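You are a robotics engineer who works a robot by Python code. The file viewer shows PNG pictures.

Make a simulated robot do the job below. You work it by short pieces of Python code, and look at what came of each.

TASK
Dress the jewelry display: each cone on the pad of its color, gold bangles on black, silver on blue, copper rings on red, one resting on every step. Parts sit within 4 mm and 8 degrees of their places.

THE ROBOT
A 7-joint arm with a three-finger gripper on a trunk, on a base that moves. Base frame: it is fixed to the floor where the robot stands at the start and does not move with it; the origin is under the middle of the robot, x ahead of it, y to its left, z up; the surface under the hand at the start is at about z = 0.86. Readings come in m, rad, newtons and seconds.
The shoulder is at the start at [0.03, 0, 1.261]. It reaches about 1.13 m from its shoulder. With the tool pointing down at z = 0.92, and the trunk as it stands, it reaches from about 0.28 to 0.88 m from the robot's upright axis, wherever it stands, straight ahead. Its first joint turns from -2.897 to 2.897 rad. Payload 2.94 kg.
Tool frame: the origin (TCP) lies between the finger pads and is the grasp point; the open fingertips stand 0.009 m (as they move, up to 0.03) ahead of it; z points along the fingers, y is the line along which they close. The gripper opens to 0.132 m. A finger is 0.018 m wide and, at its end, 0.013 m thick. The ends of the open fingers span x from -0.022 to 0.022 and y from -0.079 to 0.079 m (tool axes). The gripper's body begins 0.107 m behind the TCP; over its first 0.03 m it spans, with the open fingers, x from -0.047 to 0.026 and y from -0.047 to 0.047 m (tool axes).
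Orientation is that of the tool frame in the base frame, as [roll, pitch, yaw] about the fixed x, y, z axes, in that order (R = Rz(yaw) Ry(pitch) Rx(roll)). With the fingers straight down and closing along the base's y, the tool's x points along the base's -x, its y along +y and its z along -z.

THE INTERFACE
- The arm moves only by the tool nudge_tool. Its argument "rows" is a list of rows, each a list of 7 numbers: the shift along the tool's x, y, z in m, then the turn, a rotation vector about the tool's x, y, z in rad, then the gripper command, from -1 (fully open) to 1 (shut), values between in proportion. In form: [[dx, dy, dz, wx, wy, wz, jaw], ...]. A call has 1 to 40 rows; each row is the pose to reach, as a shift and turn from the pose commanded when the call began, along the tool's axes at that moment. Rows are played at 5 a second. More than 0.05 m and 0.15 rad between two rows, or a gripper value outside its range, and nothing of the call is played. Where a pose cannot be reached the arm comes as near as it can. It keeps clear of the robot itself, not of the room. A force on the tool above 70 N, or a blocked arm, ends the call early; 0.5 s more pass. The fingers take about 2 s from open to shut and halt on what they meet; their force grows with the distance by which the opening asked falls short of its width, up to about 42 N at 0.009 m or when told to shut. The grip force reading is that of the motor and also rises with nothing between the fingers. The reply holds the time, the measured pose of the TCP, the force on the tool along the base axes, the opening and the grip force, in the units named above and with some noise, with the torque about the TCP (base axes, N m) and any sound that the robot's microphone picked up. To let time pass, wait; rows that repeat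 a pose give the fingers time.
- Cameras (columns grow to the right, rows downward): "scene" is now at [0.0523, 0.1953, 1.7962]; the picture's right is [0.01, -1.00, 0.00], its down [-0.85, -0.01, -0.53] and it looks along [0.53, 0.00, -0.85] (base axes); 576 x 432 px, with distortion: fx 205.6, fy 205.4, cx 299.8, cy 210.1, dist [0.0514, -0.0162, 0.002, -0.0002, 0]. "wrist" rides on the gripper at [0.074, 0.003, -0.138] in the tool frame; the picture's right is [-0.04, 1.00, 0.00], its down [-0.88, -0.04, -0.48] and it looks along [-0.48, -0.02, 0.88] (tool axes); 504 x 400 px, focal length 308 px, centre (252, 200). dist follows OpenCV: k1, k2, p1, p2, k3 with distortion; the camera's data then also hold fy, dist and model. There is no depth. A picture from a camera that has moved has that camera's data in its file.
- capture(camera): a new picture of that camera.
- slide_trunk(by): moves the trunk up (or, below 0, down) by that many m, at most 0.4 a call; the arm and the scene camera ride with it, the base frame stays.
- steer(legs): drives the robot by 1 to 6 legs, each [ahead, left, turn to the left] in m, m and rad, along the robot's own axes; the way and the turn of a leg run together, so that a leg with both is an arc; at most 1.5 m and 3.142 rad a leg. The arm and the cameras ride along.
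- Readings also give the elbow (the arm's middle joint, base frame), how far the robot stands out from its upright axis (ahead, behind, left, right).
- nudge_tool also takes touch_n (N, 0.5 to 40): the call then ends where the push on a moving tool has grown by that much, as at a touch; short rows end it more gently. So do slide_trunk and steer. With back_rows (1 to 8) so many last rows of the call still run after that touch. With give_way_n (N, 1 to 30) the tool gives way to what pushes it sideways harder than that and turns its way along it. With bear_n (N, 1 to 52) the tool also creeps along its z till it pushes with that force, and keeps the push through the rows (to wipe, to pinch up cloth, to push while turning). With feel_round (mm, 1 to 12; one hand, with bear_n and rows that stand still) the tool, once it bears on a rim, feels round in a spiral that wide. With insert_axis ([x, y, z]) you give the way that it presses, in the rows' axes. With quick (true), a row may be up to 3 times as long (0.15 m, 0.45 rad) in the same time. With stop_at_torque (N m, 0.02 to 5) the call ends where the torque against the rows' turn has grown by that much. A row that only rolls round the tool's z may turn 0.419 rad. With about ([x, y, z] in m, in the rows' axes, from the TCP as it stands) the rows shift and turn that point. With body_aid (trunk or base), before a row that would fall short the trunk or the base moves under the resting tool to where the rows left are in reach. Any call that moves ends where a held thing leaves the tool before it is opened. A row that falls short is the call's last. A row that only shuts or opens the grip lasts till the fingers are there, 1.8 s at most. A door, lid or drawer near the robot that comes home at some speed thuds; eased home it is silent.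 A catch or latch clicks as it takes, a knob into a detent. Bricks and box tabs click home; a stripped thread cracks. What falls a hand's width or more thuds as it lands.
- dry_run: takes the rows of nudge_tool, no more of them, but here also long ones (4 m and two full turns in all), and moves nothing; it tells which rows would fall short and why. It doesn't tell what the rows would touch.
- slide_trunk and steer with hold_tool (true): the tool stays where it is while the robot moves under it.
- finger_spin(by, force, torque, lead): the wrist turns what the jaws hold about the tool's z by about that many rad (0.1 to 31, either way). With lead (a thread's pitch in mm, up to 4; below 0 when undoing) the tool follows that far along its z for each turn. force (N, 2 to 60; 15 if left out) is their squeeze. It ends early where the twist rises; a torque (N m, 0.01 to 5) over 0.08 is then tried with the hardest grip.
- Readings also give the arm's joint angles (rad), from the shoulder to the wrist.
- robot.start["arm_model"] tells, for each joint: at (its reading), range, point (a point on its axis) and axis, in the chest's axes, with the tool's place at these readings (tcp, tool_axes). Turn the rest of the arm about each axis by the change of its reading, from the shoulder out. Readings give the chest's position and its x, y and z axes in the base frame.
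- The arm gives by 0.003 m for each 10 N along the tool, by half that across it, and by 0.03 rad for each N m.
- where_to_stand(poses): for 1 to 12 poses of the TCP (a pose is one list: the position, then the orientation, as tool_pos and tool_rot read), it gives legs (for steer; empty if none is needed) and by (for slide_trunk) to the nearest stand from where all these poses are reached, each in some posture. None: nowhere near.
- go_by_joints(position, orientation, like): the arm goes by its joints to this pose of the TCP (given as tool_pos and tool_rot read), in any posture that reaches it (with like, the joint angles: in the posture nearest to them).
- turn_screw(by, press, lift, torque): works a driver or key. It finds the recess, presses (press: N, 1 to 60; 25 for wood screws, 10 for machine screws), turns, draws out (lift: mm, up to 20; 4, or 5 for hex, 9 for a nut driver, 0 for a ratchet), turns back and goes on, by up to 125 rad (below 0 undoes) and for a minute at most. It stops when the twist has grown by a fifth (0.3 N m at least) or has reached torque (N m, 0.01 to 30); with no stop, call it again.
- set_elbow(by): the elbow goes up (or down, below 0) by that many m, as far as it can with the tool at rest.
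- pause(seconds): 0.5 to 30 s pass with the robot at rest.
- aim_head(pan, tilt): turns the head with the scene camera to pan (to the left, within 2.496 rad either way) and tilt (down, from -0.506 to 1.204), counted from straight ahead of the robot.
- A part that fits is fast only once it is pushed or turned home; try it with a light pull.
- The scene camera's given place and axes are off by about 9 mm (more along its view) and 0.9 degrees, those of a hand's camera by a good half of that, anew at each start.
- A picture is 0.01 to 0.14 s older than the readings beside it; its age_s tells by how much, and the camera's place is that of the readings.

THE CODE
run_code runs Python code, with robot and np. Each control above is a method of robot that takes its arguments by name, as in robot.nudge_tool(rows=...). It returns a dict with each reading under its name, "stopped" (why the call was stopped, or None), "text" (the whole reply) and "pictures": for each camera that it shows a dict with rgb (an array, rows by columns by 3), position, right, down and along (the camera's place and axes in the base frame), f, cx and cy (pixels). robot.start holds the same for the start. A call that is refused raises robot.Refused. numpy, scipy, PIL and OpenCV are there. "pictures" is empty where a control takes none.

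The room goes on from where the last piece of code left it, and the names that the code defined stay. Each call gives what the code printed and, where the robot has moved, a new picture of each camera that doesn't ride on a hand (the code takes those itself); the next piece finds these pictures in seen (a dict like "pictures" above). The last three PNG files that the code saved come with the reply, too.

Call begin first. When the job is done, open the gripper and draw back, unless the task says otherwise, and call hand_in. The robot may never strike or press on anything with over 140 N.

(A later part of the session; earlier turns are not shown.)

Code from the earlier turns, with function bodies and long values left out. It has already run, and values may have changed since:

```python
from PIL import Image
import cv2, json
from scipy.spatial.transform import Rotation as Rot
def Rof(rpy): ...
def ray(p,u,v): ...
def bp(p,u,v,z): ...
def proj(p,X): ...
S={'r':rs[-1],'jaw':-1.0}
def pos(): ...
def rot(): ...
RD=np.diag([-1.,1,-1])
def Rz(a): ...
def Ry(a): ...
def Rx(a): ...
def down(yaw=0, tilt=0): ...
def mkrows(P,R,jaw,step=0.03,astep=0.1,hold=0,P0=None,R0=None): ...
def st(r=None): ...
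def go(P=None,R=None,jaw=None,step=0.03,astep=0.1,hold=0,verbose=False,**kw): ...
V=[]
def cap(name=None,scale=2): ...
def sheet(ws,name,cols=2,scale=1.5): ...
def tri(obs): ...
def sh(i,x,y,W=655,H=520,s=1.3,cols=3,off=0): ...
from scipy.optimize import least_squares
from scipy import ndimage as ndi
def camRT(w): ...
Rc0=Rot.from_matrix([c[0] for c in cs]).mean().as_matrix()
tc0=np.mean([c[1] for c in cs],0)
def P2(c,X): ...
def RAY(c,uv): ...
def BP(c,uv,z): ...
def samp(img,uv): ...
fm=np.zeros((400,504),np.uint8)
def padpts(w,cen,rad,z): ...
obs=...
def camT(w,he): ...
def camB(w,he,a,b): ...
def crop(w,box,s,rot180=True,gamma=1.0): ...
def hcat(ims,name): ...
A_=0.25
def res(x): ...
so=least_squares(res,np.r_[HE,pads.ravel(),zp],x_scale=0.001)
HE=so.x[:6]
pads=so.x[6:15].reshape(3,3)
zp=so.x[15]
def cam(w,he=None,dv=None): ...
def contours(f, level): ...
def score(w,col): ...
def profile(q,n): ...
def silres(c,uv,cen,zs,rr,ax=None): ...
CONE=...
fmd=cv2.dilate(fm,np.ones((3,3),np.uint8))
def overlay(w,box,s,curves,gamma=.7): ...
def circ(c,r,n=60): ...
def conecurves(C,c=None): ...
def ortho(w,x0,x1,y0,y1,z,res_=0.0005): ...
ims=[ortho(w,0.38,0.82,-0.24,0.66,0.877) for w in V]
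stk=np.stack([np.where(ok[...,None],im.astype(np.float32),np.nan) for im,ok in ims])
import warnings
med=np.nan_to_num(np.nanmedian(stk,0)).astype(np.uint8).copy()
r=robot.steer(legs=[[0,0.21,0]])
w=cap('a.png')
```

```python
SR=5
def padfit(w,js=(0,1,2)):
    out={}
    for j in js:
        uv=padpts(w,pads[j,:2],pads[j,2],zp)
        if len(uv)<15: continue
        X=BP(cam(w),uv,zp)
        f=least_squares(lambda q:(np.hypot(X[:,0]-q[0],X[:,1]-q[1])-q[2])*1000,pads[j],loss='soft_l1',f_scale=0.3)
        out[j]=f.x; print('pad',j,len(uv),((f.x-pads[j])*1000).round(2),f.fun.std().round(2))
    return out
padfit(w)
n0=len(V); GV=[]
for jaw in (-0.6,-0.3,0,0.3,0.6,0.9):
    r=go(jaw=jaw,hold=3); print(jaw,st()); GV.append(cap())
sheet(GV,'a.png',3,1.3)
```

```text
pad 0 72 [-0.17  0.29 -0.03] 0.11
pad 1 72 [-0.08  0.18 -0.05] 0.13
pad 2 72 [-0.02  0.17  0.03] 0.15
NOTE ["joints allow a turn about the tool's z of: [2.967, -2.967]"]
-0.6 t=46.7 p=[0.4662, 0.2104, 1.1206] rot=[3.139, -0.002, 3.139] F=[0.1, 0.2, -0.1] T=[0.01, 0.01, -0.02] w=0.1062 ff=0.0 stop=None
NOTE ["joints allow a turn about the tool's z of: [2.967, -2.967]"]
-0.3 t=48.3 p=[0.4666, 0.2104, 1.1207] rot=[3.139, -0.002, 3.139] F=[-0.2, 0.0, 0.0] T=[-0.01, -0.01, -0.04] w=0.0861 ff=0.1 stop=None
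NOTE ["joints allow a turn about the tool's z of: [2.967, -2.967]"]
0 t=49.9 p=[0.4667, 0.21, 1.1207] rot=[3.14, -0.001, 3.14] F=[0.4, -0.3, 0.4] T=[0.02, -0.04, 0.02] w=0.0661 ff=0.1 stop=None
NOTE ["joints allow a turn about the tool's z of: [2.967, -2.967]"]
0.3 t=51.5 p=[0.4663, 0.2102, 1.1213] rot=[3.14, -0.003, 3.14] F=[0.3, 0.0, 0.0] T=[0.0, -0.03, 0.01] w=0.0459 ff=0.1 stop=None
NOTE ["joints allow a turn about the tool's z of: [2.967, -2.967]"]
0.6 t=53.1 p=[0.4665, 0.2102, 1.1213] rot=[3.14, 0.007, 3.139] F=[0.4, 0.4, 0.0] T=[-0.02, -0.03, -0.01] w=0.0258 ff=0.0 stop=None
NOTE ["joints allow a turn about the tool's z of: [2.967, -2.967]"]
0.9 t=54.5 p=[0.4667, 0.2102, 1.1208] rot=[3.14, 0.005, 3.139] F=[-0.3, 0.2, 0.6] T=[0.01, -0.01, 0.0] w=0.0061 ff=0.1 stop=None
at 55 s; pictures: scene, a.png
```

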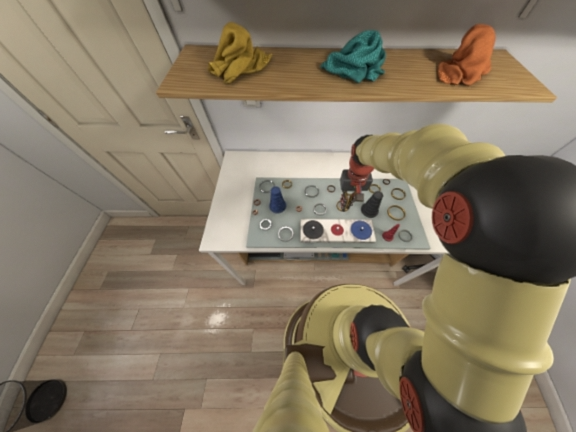

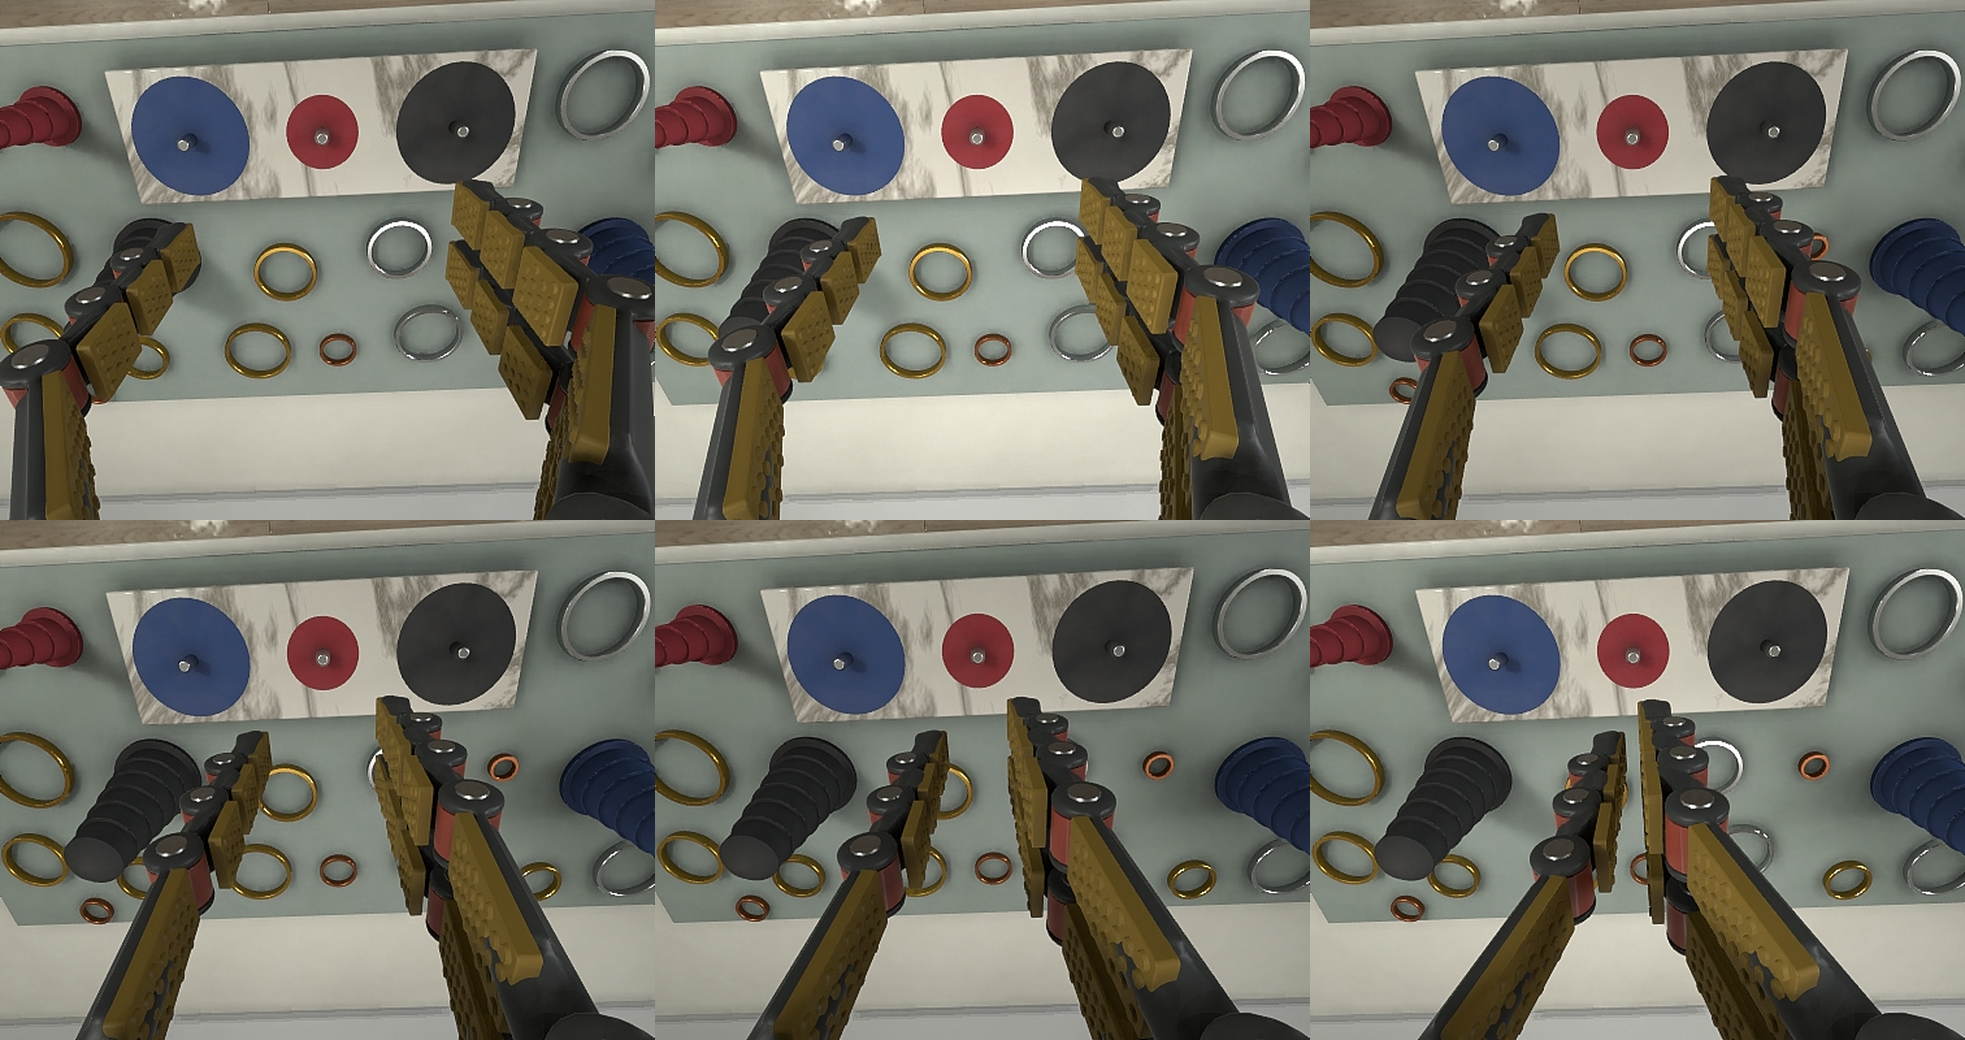

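```python
_go=go
def go(P=None,R=None,jaw=None,step=0.03,astep=0.1,hold=0,verbose=False,**kw):
    P=S['cp'].copy() if P is None else np.array(P,float); R=S['cR'] if R is None else R
    jaw=S['jaw'] if jaw is None else jaw
    rows=mkrows(P,R,jaw,step,astep,hold)
    if len(rows)>40:
        Pm=(S['cp']+P)/2; Rm=S['cR']@Rot.from_rotvec(Rot.from_matrix(S['cR'].T@R).as_rotvec()/2).as_matrix()
        r=go(Pm,Rm,jaw,step,astep,0,verbose,**kw)
        if r['stopped']: return r
        return go(P,R,jaw,step,astep,hold,verbose,**kw)
    r=robot.nudge_tool(rows=rows,**kw); S['r']=r; S['jaw']=jaw
    if r['stopped']:
        S['cp']=pos(); S['cR']=rot(); print('STOP',r['stopped'])
    else:
        S['cp']=P; S['cR']=R
    ex=[l for l in r['text'].split('\n') if not any(l.startswith(k) for k in ['t:','tool_','ft_','mean f','wrist_t','grip_w','finger_f','joint a','joints allow','elbow','trunk t','robot x','stands','chest','head pan'])]
    if ex: print('NOTE',ex)
    if verbose: print(st(r), 'err',((pos()-P)*1000).round(1), np.degrees(Rot.from_matrix(rot()@R.T).as_rotvec()).round(2))
    return r
for g in GV: print(g['gw']); padfit(g,(1,))
def camtool(): 
    R=Rc0@Rot.from_rotvec(HE[3:]).as_matrix(); return R, tc0+Rc0@HE[:3]
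CT=camtool(); print(CT)
def tipmodel(wd): 
    L=0.075; y0=0.0135
    return 0.03-L*(1-np.sqrt(1-((wd/2-y0)/L)**2))
ims=[]
for g in [V[n0-1]]+GV:
    wd=g['gw']; zt=tipmodel(wd)
    row=[]
    for X in ([0.009,-wd/2,zt],[0.022,wd/2,zt]):
        u,v=P2(CT,X)[0]; box=(int(u)-14,int(v)-14,int(u)+14,int(v)+14)
        im=np.array(crop(g,box,9,False,.7)); cv2.circle(im,(int((u-box[0]+.5)*9),int((v-box[1]+.5)*9)),3,(0,255,0),-1); row.append(im)
    ims.append(Image.fromarray(np.vstack(row))); print(wd,zt)
hcat(ims,'a.png')
```

```text
0.1062
pad 1 72 [-1.67  0.2  -0.09] 0.12
0.0861
pad 1 72 [-1.28  0.19 -0.08] 0.11
0.0661
pad 1 72 [-0.67 -0.05 -0.04] 0.13
0.0459
pad 1 72 [-0.34  0.19 -0.05] 0.12
0.0258
pad 1 72 [-0.17  0.04 -0.04] 0.12
0.0061
pad 1 72 [-0.35  0.23 -0.02] 0.11
(array([[-4.53862521e-02, -8.81185745e-01, -4.70586624e-01],
       [ 9.98969327e-01, -4.03225531e-02, -2.08416777e-02],
       [-6.09864885e-04, -4.71047529e-01,  8.82107620e-01]]), array([ 0.07036157,  0.00559045, -0.13372477]))
0.1318 0.008658550110863035
0.1062 0.01869332775102899
0.0861 0.023933282962586365
0.0661 0.027407164700739388
0.0459 0.029402268110589207
0.0258 0.029997599961598773
0.0061 0.02926841522477775
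at 55 s; pictures: a.png
```

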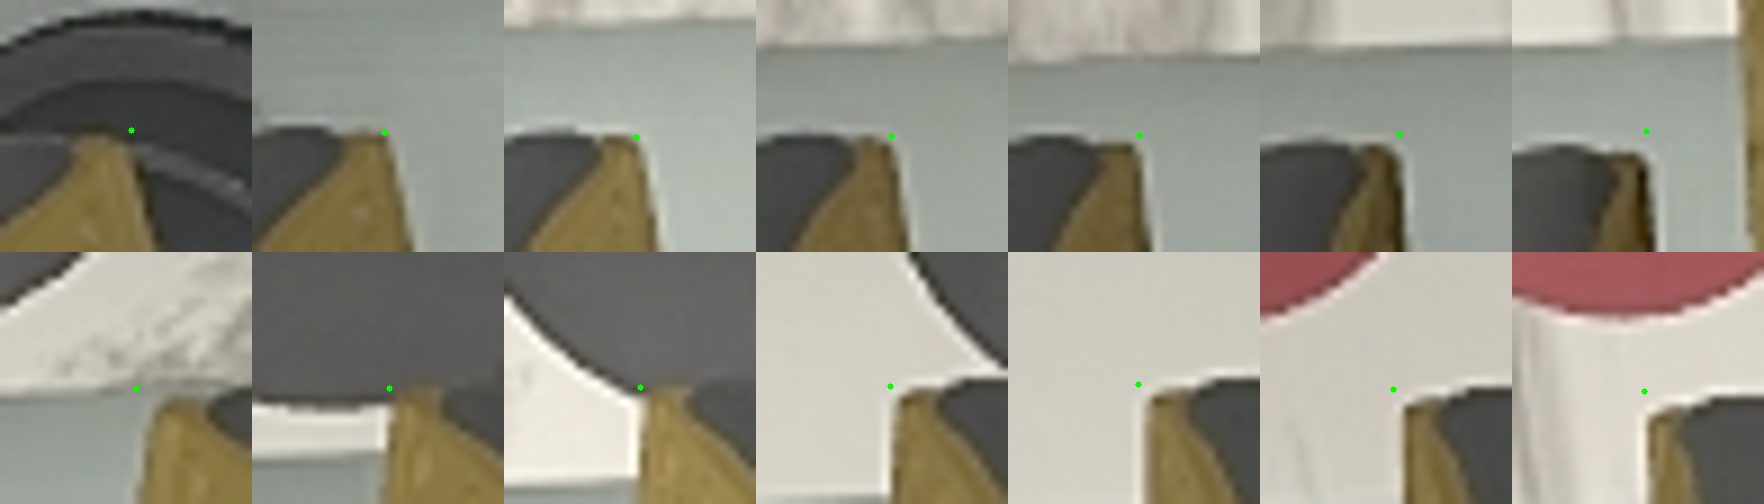

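```python
def jw(wd): return float(np.clip(-(wd-0.066)/0.0667,-1,1))
def tip(wd): return np.interp(wd,[0.006,0.026,0.046,0.066,0.086,0.106,0.132],[0.0268,0.0292,0.0297,0.0286,0.0253,0.0199,0.009])
def shift(d,dR=None,**kw):
    return go(S['cp']+np.array(d),S['cR'] if dR is None else dR@S['cR'],**kw)
def goto(P,R=None,jaw=None,tol=0.0004,n=2,step=0.03,verbose=True,**kw):
    P=np.array(P,float); R=S.get('R',RD) if R is None else R; S['R']=R
    r=go(P+(S['cp']-pos()),R,jaw,step=step,hold=1,**kw)
    for i in range(n):
        if r['stopped']: break
        e=P-pos()
        if np.linalg.norm(e)<tol or np.linalg.norm(e)>0.012: break
        r=shift(e,hold=1)
    if verbose: print(st(),'err',((pos()-P)*1000).round(1),np.degrees(Rot.from_matrix(rot()@R.T).as_rotvec()).round(2))
    return r
def fingermask(wd):
    m=np.zeros((400,504),np.uint8); zt=tip(wd)
    def box(x0,x1,y0,y1,z0,z1):
        X=np.array([[x,y,z] for x in(x0,x1) for y in(y0,y1) for z in(z0,z1)])
        cv2.fillConvexPoly(m,cv2.convexHull(P2(CT,X).astype(np.int32)),1)
    box(-0.011,0.011,-wd/2-0.016,-wd/2+0.001,zt-0.02,zt+0.002); box(-0.012,0.012,-wd/2-0.025,-wd/2+0.001,zt-0.075,zt-0.015)
    box(-0.023,0.024,wd/2-0.001,wd/2+0.016,zt-0.02,zt+0.002); box(-0.024,0.025,wd/2-0.001,wd/2+0.025,zt-0.075,zt-0.015)
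    m[290:]=1
    return m
def conefit(w,col,c0=None,free='xy',thrs=(0.005,0.002,0.001),ax0=(0,0),zmax=1):
    C=CONE[col]; c=cam(w); uv=contours(*score(w,col)); m=fingermask(w['gw'])
    uv=uv[m[uv[:,1].astype(int),uv[:,0].astype(int)]==0]; uv=uv[RAY(c,uv)[:,2]<-0.1]
    zs,rr=profile(C['q'],C['n']); x=np.r_[C['c'] if c0 is None else c0,ax0].astype(float)
    idx={'xy':[0,1],'xyz':[0,1,2],'xya':[0,1,3,4],'all':[0,1,2,3,4]}[free]
    def full(y): z=x.copy(); z[idx]=y; return z
    for thr in thrs:
        k=abs(silres(c,uv,x[:3],zs,rr,x[3:]))<thr
        f=least_squares(lambda y:silres(c,uv[k],full(y)[:3],zs,rr,full(y)[3:])*1000,x[idx],loss='soft_l1',f_scale=0.3,x_scale=0.001)
        x=full(f.x)
    print(col,'fit',x.round(4),'n',k.sum(),'sd',f.fun.std().round(2)); w['used']=uv[k]
    return x
def show(w,name='a.png',curves=(),s=3,box=(100,0,404,300),gamma=.65):
    im=np.array(overlay(w,box,s,curves,gamma))
    for u,v in (w.get('used',np.zeros((0,2)))-box[:2]+.5)*s-.5: cv2.circle(im,(int(round(u)),int(round(v))),1,(255,0,255),-1)
    im=Image.fromarray(im)
    if name: im.save(name)
    return im
c=CONE['black']['c']
goto([c[0],c[1],1.075],down(0),jw(0.085))
w=cap(); x=conefit(w,'black'); conefit(w,'black',free='xyz'); show(w,curves=conecurves(CONE['black'],x[:3]))
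print(S['r']['elbow'])
```

```text
t=58.9 p=[0.587, 0.0267, 1.0754] rot=[-3.141, 0.001, -3.141] F=[-0.2, 0.3, -0.3] T=[-0.02, 0.0, -0.01] w=0.0851 ff=0.1 stop=None err [-0.5  0.7  0.4] [-0.03 -0.06  0.03]
black fit [0.5876 0.0269 0.8725 0.     0.    ] n 412 sd 0.13
black fit [0.5874 0.0269 0.8733 0.     0.    ] n 412 sd 0.12
[0.2481, 0.1378, 1.5697]
at 59 s; pictures: scene, a.png
```

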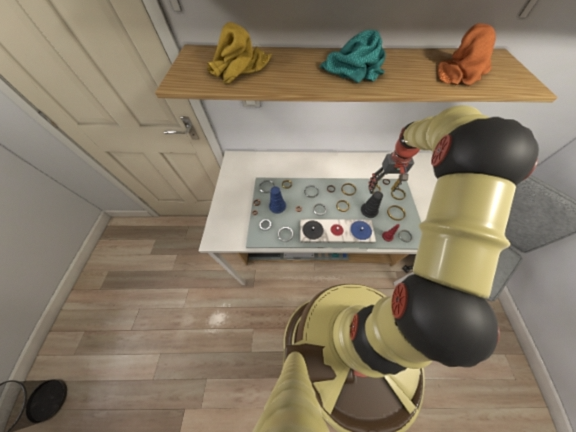

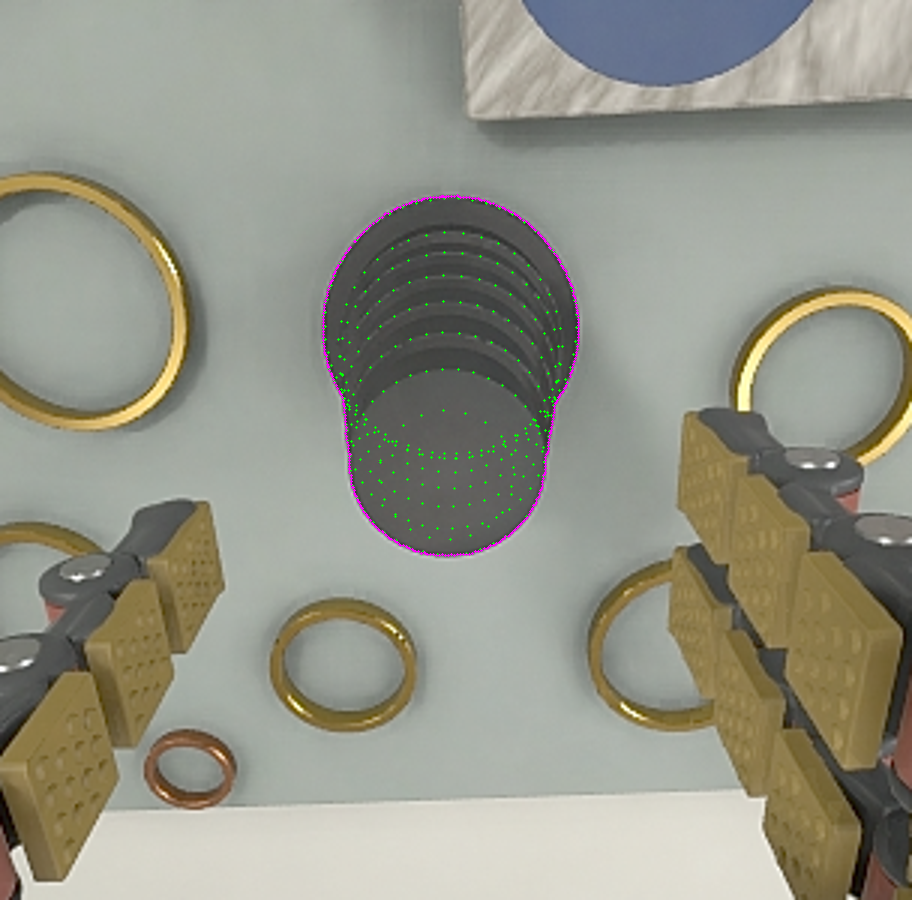

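```python
goto([0.5875,0.0269,1.0225],jaw=jw(0.066),step=0.015,touch_n=6)
w=cap(); x=conefit(w,'black',free='xyz'); i1=show(w,None)
go(jaw=jw(0.048),hold=1); go(jaw=jw(0.036),hold=4); print(st())
w=cap(); x=conefit(w,'black',free='xya'); i2=show(w,None)
shift([0,0,0.012],step=0.004,hold=3); print(st(), S['r'].get('mean force'))
w=cap(); x=conefit(w,'black',c0=x[:3]+[0,0,0.012],free='all')
hcat([i1,show(w,None)],'a.png')
```

```text
t=62.4 p=[0.5861, 0.0247, 1.0231] rot=[-3.141, 0.0, -3.141] F=[0.6, -0.2, 0.5] T=[0.01, 0.01, -0.03] w=0.0659 ff=0.0 stop=None err [-1.4 -2.2  0.6] [-0.03 -0.    0.03]
black fit [0.5864 0.0254 0.874  0.     0.    ] n 508 sd 0.1
t=65.4 p=[0.5877, 0.0255, 1.0232] rot=[3.139, 0.0, 3.141] F=[0.2, 0.1, -0.1] T=[0.0, -0.02, 0.01] w=0.0435 ff=28.0 stop=None
black fit [ 0.5878  0.0261  0.8725  0.0073 -0.0019] n 359 sd 0.13
t=66.9 p=[0.588, 0.0246, 1.035] rot=[3.139, 0.0, 3.141] F=[-0.7, -0.6, -1.3] T=[-0.02, -0.02, 0.01] w=0.0435 ff=28.2 stop=None [0.29, 0.0, -1.77]
black fit [ 5.879e-01  2.510e-02  8.864e-01  2.000e-04 -1.900e-03] n 349 sd 0.11
at 67 s; pictures: scene, a.png
```

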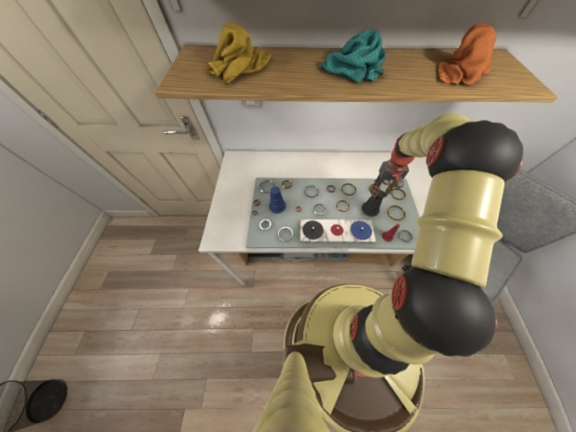

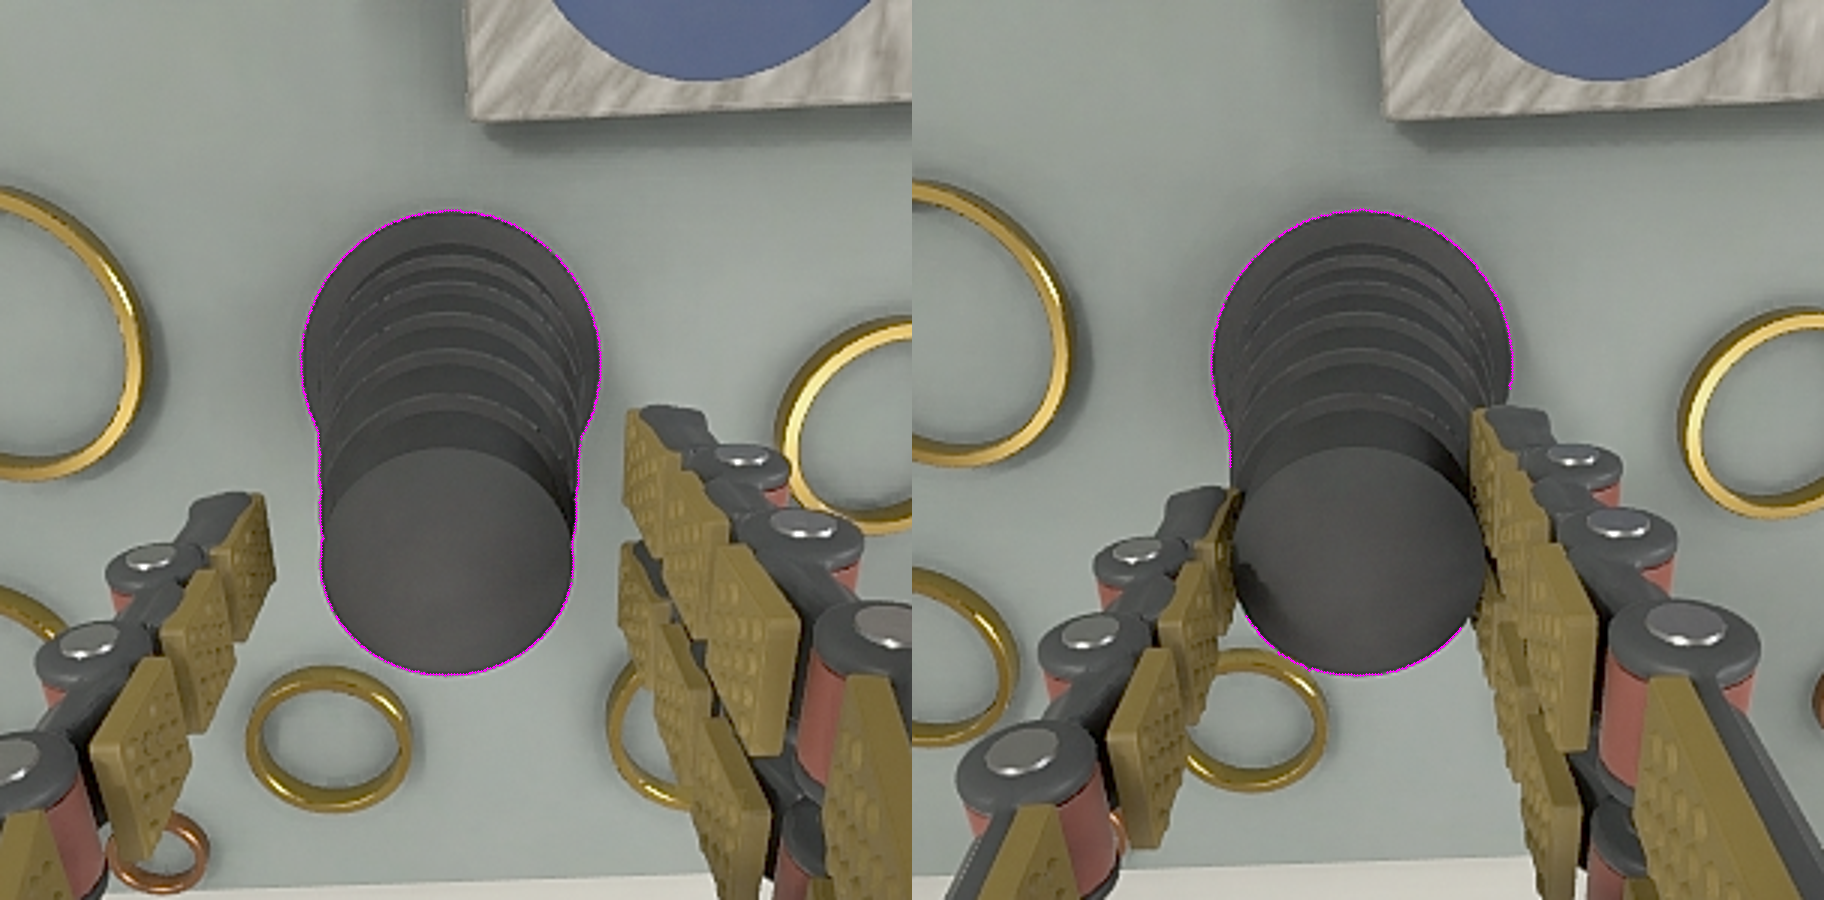

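```python
inhand=x[:3]-pos(); print(inhand)
shift([0,0,0.056],step=0.015)
go(S['cp']+np.array([pads[2,0]-0.5877,pads[2,1]-0.026,0]),step=0.025,hold=3,verbose=True)
def padpts(w,cen,rad,z,SR=4,avoid=None):
    c=cam(w); img=w['rgb']; m=fingermask(w['gw'])
    a=np.linspace(0,2*np.pi,120,endpoint=False); e=np.stack([np.cos(a),np.sin(a),0*a],1)
    C=np.array([cen[0],cen[1],z])
    if ((C-c[1])@c[0][:,2])<0.05: return np.zeros((0,2))
    p0=P2(c,C+rad*e); p1=P2(c,C+(rad+0.001)*e); n=p1-p0; n/=np.linalg.norm(n,axis=1)[:,None]
    s=np.arange(-SR,SR+.01,0.25); out=[]
    for i in range(len(a)):
        uv=p0[i]+s[:,None]*n[i]
        if uv.min()<1 or uv[:,0].max()>502 or uv[:,1].max()>398: continue
        if m[uv[:,1].astype(int),uv[:,0].astype(int)].any(): continue
        if avoid is not None and avoid(uv[[0,-1]]).any(): continue
        g=samp(img,uv)[:,1]
        d=ndi.gaussian_filter1d(g,2.5,order=1)*4
        k=np.argmax(d)
        if d[k]<15 or k<2 or k>len(s)-3: continue
        dk=0.5*(d[k-1]-d[k+1])/(d[k-1]-2*d[k]+d[k+1])
        out.append(p0[i]+(s[k]+dk*0.25)*n[i])
    return np.array(out).reshape(-1,2)
w=cap(); padfit(w)
hcat([show(w,None,curves=conecurves(CONE['black'],pos()+inhand)),crop(V[6],(310,50,350,100),12,gamma=.6),crop(V[8],(80,45,120,95),12,gamma=.6)],'a.png')
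```

```text
[-8.69372060e-05  5.21640831e-04 -1.48597560e-01]
t=72.0 p=[0.462, 0.3234, 1.0909] rot=[3.141, 0.0, 3.141] F=[0.3, 0.0, -1.6] T=[-0.01, -0.01, 0.02] w=0.0435 ff=28.0 stop=None err [-0.3  3.3 -0.1] [ 0.03 -0.   -0.03]
pad 0 84 [-1.19  0.45 -0.08] 0.14
pad 1 120 [-1.01  0.15 -0.05] 0.11
pad 2 71 [ 0.02 -0.04  0.74] 0.88
at 72 s; pictures: scene, a.png
```

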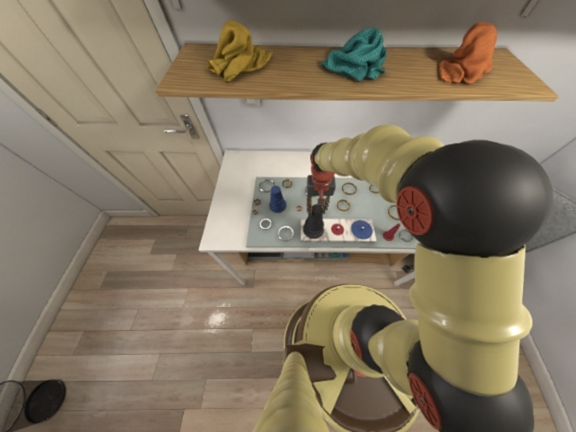

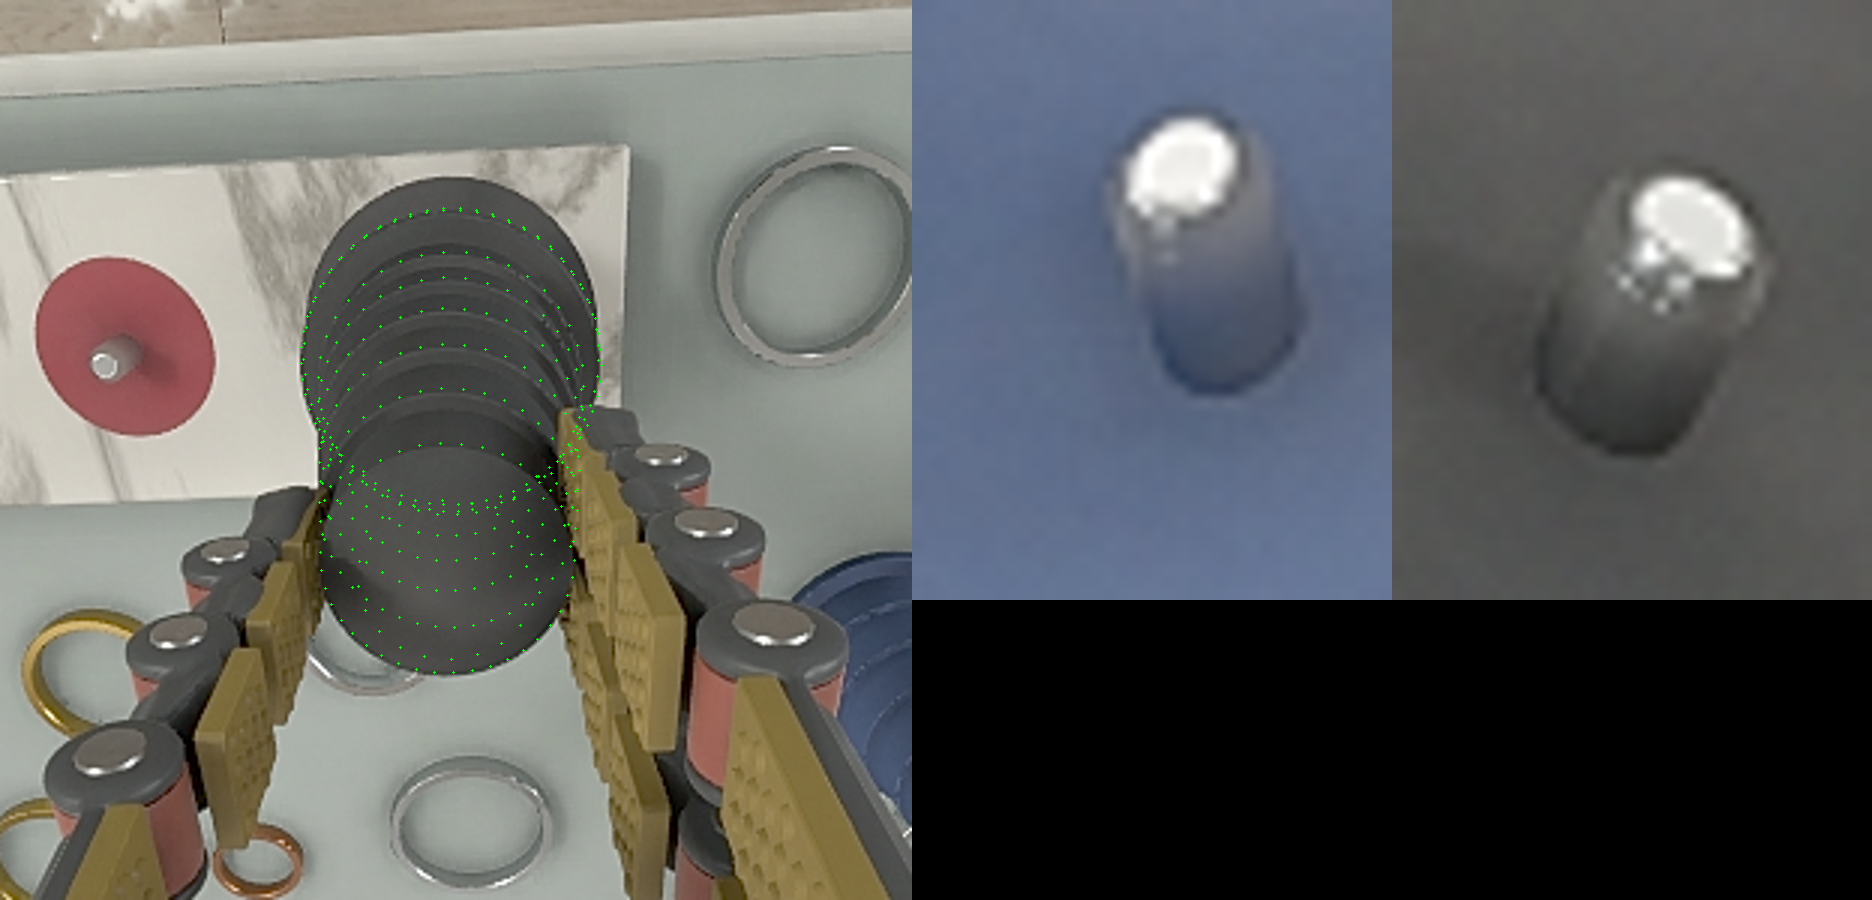

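```python
def register(w,cones=(),js=(0,1,2),verbose=True):
    w['dv']=np.zeros(6)
    for SR_ in (5,3):
        c=cam(w)
        def avoid(uv):
            a=np.zeros(len(uv),bool)
            for col,cen in cones: a|=silres(c,uv,cen,*profile(CONE[col]['q'],CONE[col]['n']))<0.0003
            return a
        ob=[(j,padpts(w,pads[j,:2],pads[j,2],zp,SR_,avoid)) for j in js]; ob=[o for o in ob if len(o[1])>5]
        def rv(d):
            c=cam(w,None,d); out=[d[:3]/0.001,d[3:]/0.001]
            for j,uv in ob:
                X=BP(c,uv,zp); out.append((np.hypot(X[:,0]-pads[j,0],X[:,1]-pads[j,1])-pads[j,2])/0.0004)
            return np.concatenate(out)
        f=least_squares(rv,w['dv'],x_scale=0.001,loss='soft_l1'); w['dv']=f.x
    w['used']=np.concatenate([o[1] for o in ob]) if ob else np.zeros((0,2))
    if verbose: print('reg',[(j,len(u)) for j,u in ob],(f.x*1000).round(1),(f.fun[6:].std()*0.4).round(2))
def tocam(w,X): c=cam(w); return c[0].T@(np.array(X)-c[1])
def toworld(w,Xc): c=cam(w); return c[0]@Xc+c[1]
Xc=tocam(V[-2],x[:3])
def align_cone(col,j,Xc,others=()):
    w=cap(); register(w,[(col,toworld(w,Xc))]+list(others)); B=toworld(w,Xc); e=pads[j,:2]-B[:2]
    print('base',B.round(4),'err mm',(e*1000).round(2)); return w,B,e
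w,B,e=align_cone('black',2,Xc)
shift([e[0],e[1],0.929-B[2]],step=0.005,hold=3)
w,B,e=align_cone('black',2,Xc)
if np.linalg.norm(e)>0.0004:
    shift([e[0],e[1],0],hold=3); w,B,e=align_cone('black',2,Xc)
show(w,box=(0,0,504,300),curves=conecurves(CONE['black'],B))
```

```text
reg [(0, 86), (1, 120), (2, 45)] [ 0.8  0.2  0.4 -0.7 -0.1  0.5] 0.13
base [0.4634 0.3235 0.9429] err mm [-0.24  0.14]
reg [(0, 79), (1, 120), (2, 45)] [ 0.4 -0.5 -0.3 -1.2  0.2 -0.1] 0.13
base [0.4618 0.323  0.929 ] err mm [1.29 0.72]
reg [(0, 78), (1, 120), (2, 49)] [ 1.   0.4  0.4 -0.7  0.  -0.2] 0.13
base [0.4638 0.323  0.9288] err mm [-0.67  0.64]
at 74 s; pictures: scene, a.png
```

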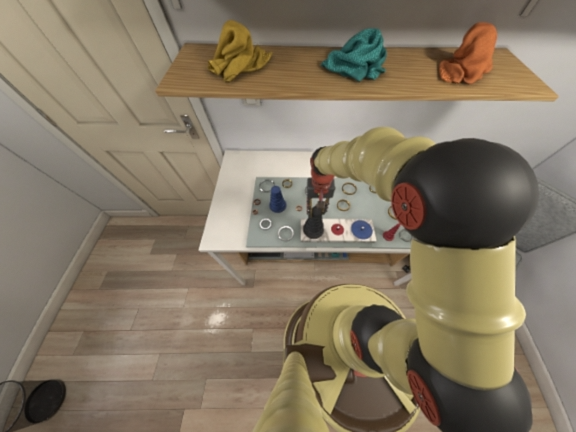

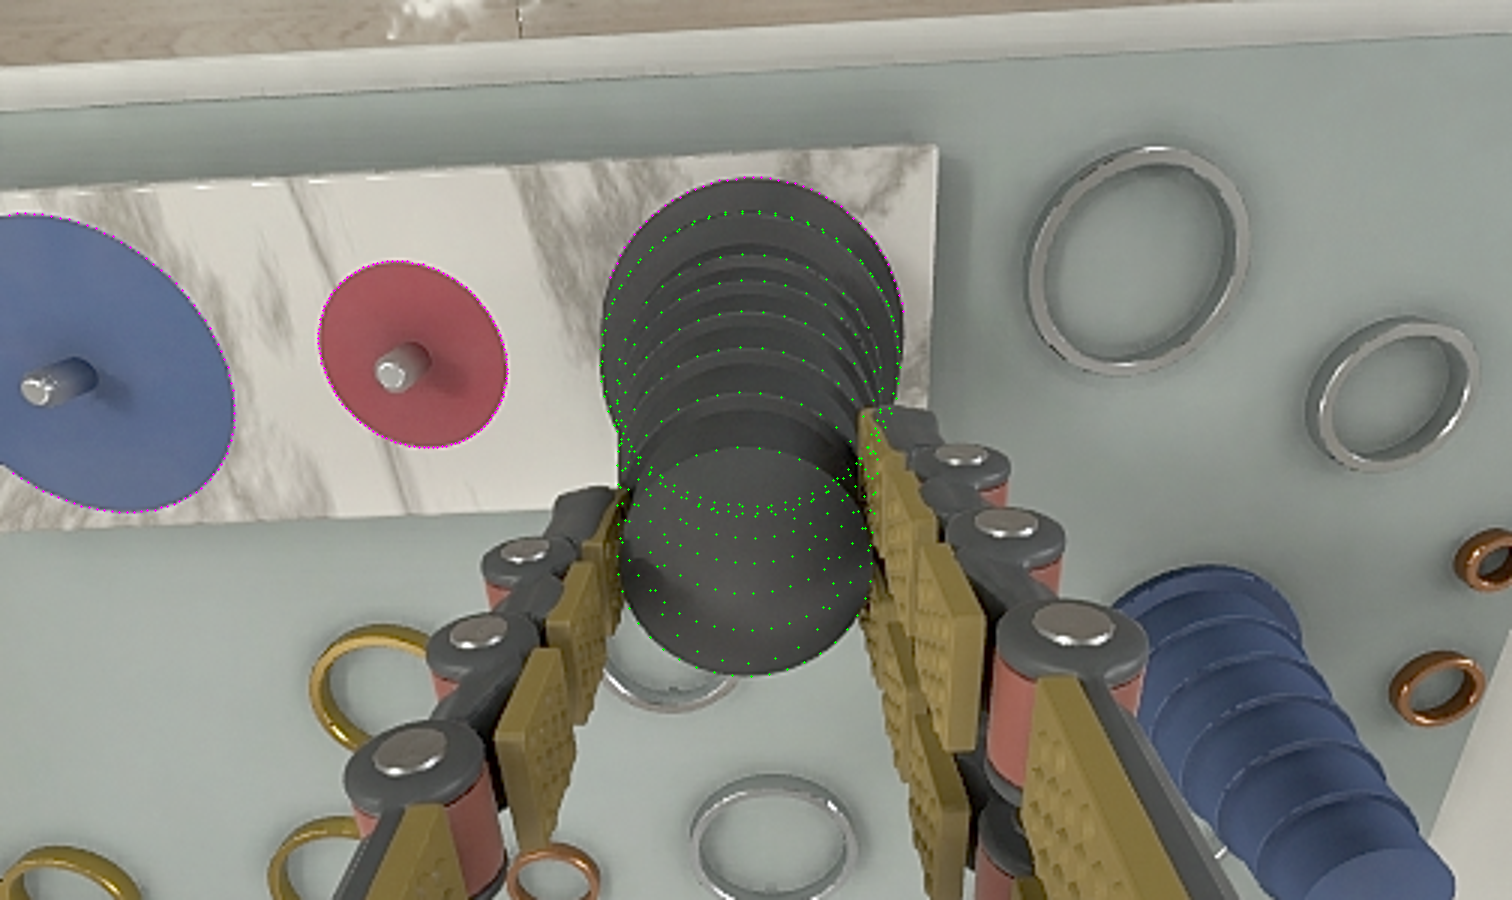

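```python
shift([-0.0003,0.0006,0],hold=1)
r=shift([0,0,-0.020],step=0.002,touch_n=4,hold=2); print(st(),r.get('mean force'))
w,B,e=align_cone('black',2,Xc)
if not r['stopped']:
    r=shift([0,0,-0.016],step=0.0015,touch_n=4,hold=2); print(st(),r.get('mean force'))
    w,B,e=align_cone('black',2,Xc)
r=robot.pause(seconds=0.6); S['r']=r; print(st(),r.get('mean force'))
show(w,box=(0,0,504,300),curves=conecurves(CONE['black'],B))
```

```text
t=77.6 p=[0.4628, 0.3242, 1.0573] rot=[3.141, 0.0, 3.141] F=[0.7, 0.3, -2.0] T=[-0.02, 0.01, -0.02] w=0.0435 ff=27.8 stop=None [-0.06, 0.09, -1.89]
reg [(0, 67), (1, 120), (2, 60)] [ 0.4  0.2 -0.1 -1.   0.1 -0.2] 0.12
base [0.4632 0.3243 0.9083] err mm [-0.11 -0.64]
STOP stopped in row 10: the force on the tool changed by as much as was asked; the commanded pose now lies on the row's line, as far along as the tool got
NOTE ["stopped in row 10: the force on the tool changed by as much as was asked; the commanded pose now lies on the row's line, as far along as the tool got"]
t=80.1 p=[0.4637, 0.3252, 1.0471] rot=[3.141, 0.0, 3.141] F=[-0.5, 0.0, -1.3] T=[0.06, 0.03, 0.02] w=0.0435 ff=27.3 stop=stopped in row 10: the force on the tool changed by as much as was asked; the commanded pose now lies on the row's line, as far along as the tool got None
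reg [(0, 62), (1, 120), (2, 71)] [ 0.1 -0.3 -0.3 -1.8  0.5 -0.1] 0.12
base [0.4633 0.3244 0.8978] err mm [-0.13 -0.71]
t=80.7 p=[0.4637, 0.3251, 1.0471] rot=[3.141, 0.0, 3.141] F=[-0.2, 0.1, -1.5] T=[0.05, 0.04, 0.02] w=0.0435 ff=27.4 stop=None [-0.13, 0.01, -1.34]
at 81 s; pictures: scene, a.png
```

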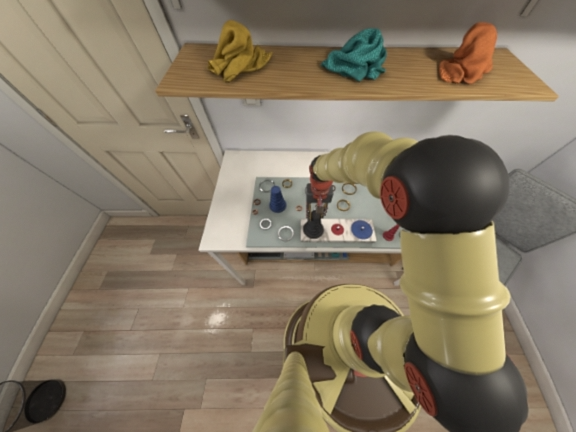

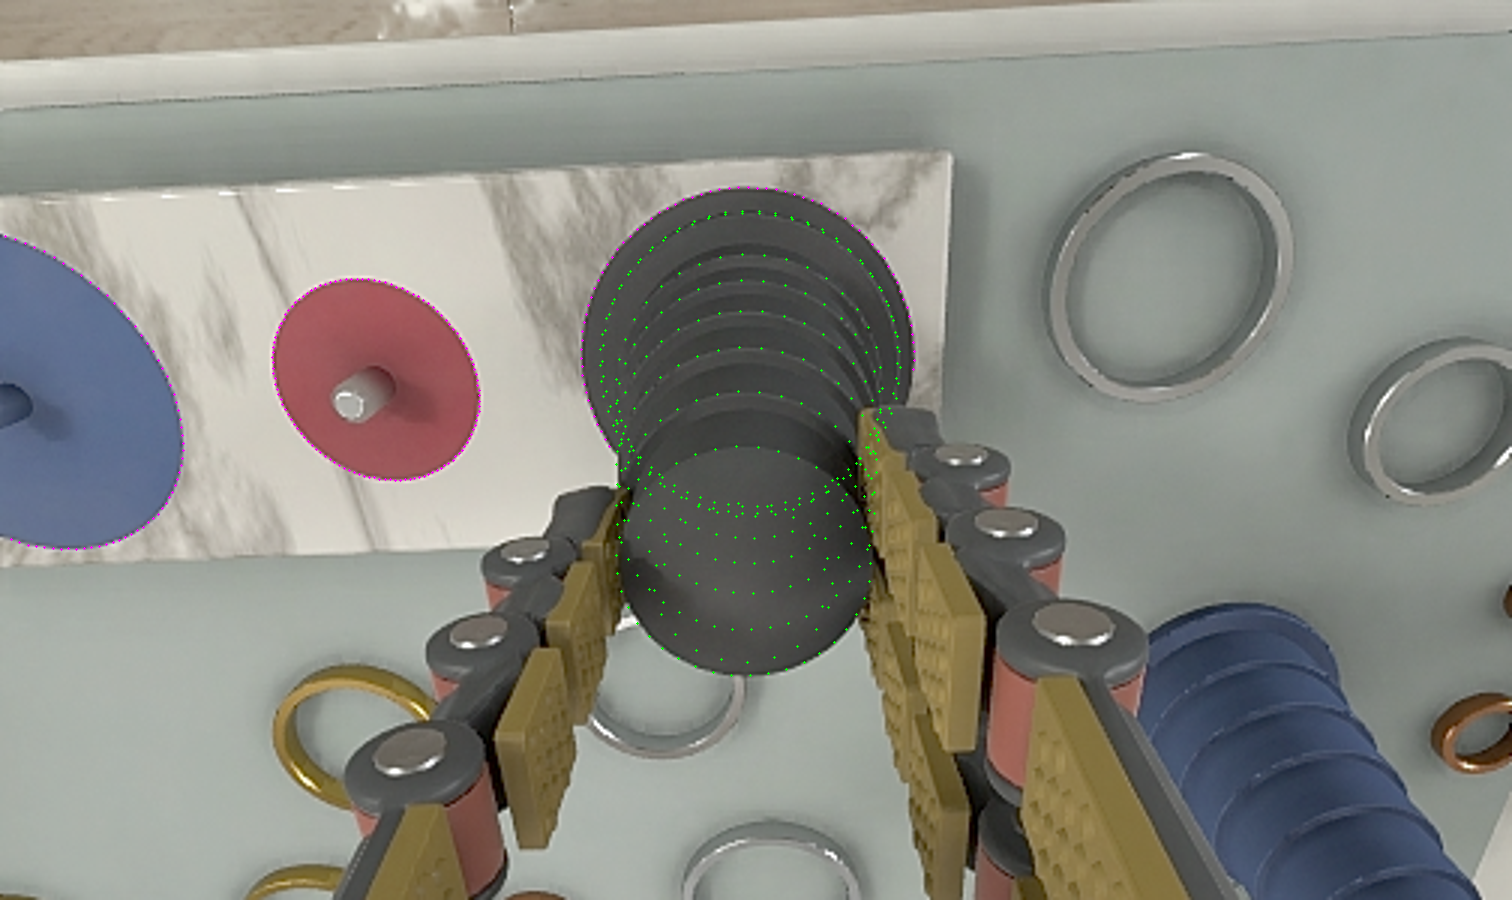

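```python
def go(P=None,R=None,jaw=None,step=0.03,astep=0.1,hold=0,verbose=False,**kw):
    P=S['cp'].copy() if P is None else np.array(P,float); R=S['cR'] if R is None else R
    jaw=S['jaw'] if jaw is None else jaw
    rows=mkrows(P,R,jaw,step,astep,hold)
    if len(rows)>40:
        Pm=(S['cp']+P)/2; Rm=S['cR']@Rot.from_rotvec(Rot.from_matrix(S['cR'].T@R).as_rotvec()/2).as_matrix()
        r=go(Pm,Rm,jaw,step,astep,0,verbose,**kw)
        if r['stopped']: return r
        return go(P,R,jaw,step,astep,hold,verbose,**kw)
    turned=Rot.from_matrix(S['cR'].T@R).magnitude()>0.005
    r=robot.nudge_tool(rows=rows,**kw); S['r']=r; S['jaw']=jaw
    if r['stopped']:
        S['cp']=pos()
        if turned: S['cR']=rot()
        print('STOP',r['stopped'][:90])
    else:
        S['cp']=P; S['cR']=R
    ex=[l for l in r['text'].split('\n') if not any(l.startswith(k) for k in ['stopped in','t:','tool_','ft_','mean f','wrist_t','grip_w','finger_f','joint a','joints allow','elbow','trunk t','robot x','stands','chest','head pan'])]
    if ex: print('NOTE',ex)
    if verbose: print(st(r), 'err',((pos()-P)*1000).round(1), np.degrees(Rot.from_matrix(rot()@R.T).as_rotvec()).round(2))
    return r
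def goto(P,R=None,jaw=None,step=0.03,hold=2,verbose=True,**kw):
    # relative to the measured pose, no chasing of reading noise
    P=np.array(P,float); R=S.get('R',RD) if R is None else R; S['R']=R
    r=go(P+(S['cp']-pos()),R,jaw,step=step,hold=hold,**kw)
    if verbose: print(st(),'err',((pos()-P)*1000).round(1),np.degrees(Rot.from_matrix(rot()@R.T).as_rotvec()).round(2))
    return r
S['cR']=RD.copy()
r=shift([0,0,-0.0007],hold=3); print(st(),r.get('mean force'))
go(jaw=jw(0.055),hold=2); go(jaw=jw(0.075),hold=1); print(st())
shift([0,0,0.05],step=0.015,hold=2)
w=cap(); i1=show(w,None)
CONE['black']['c']=np.array([*pads[2,:2],zp])
c=CONE['blue']['c']
goto([c[0],c[1],1.085]); goto([c[0],c[1],1.06],step=0.015)
w=cap(); x=conefit(w,'blue'); conefit(w,'blue',free='xyz')
hcat([i1,show(w,None)],'a.png')
```

```text
t=81.5 p=[0.4637, 0.325, 1.0471] rot=[3.139, 0.0, 3.141] F=[0.0, -0.8, 0.8] T=[0.07, 0.01, 0.0] w=0.0435 ff=28.0 stop=None [-0.58, -0.62, 1.54]
t=83.9 p=[0.4639, 0.3251, 1.0453] rot=[3.141, 0.006, -3.139] F=[-0.8, -1.1, -0.4] T=[-0.01, -0.01, -0.02] w=0.075 ff=0.0 stop=None
t=87.9 p=[0.6087, 0.5034, 1.0855] rot=[-3.141, 0.006, -3.139] F=[0.1, -0.1, -0.3] T=[-0.03, 0.03, 0.0] w=0.075 ff=0.1 stop=None err [-1.4  0.9  0.5] [-0.03 -0.34  0.15]
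t=89.1 p=[0.6108, 0.5034, 1.0602] rot=[3.141, 0.006, -3.139] F=[-0.1, 0.2, 0.3] T=[0.03, 0.02, 0.02] w=0.075 ff=0.1 stop=None err [0.7 0.9 0.2] [ 0.03 -0.34  0.15]
blue fit [0.61   0.5027 0.873  0.     0.    ] n 436 sd 0.13
blue fit [0.6098 0.5027 0.8738 0.     0.    ] n 436 sd 0.13
at 89 s; pictures: scene, a.png
```

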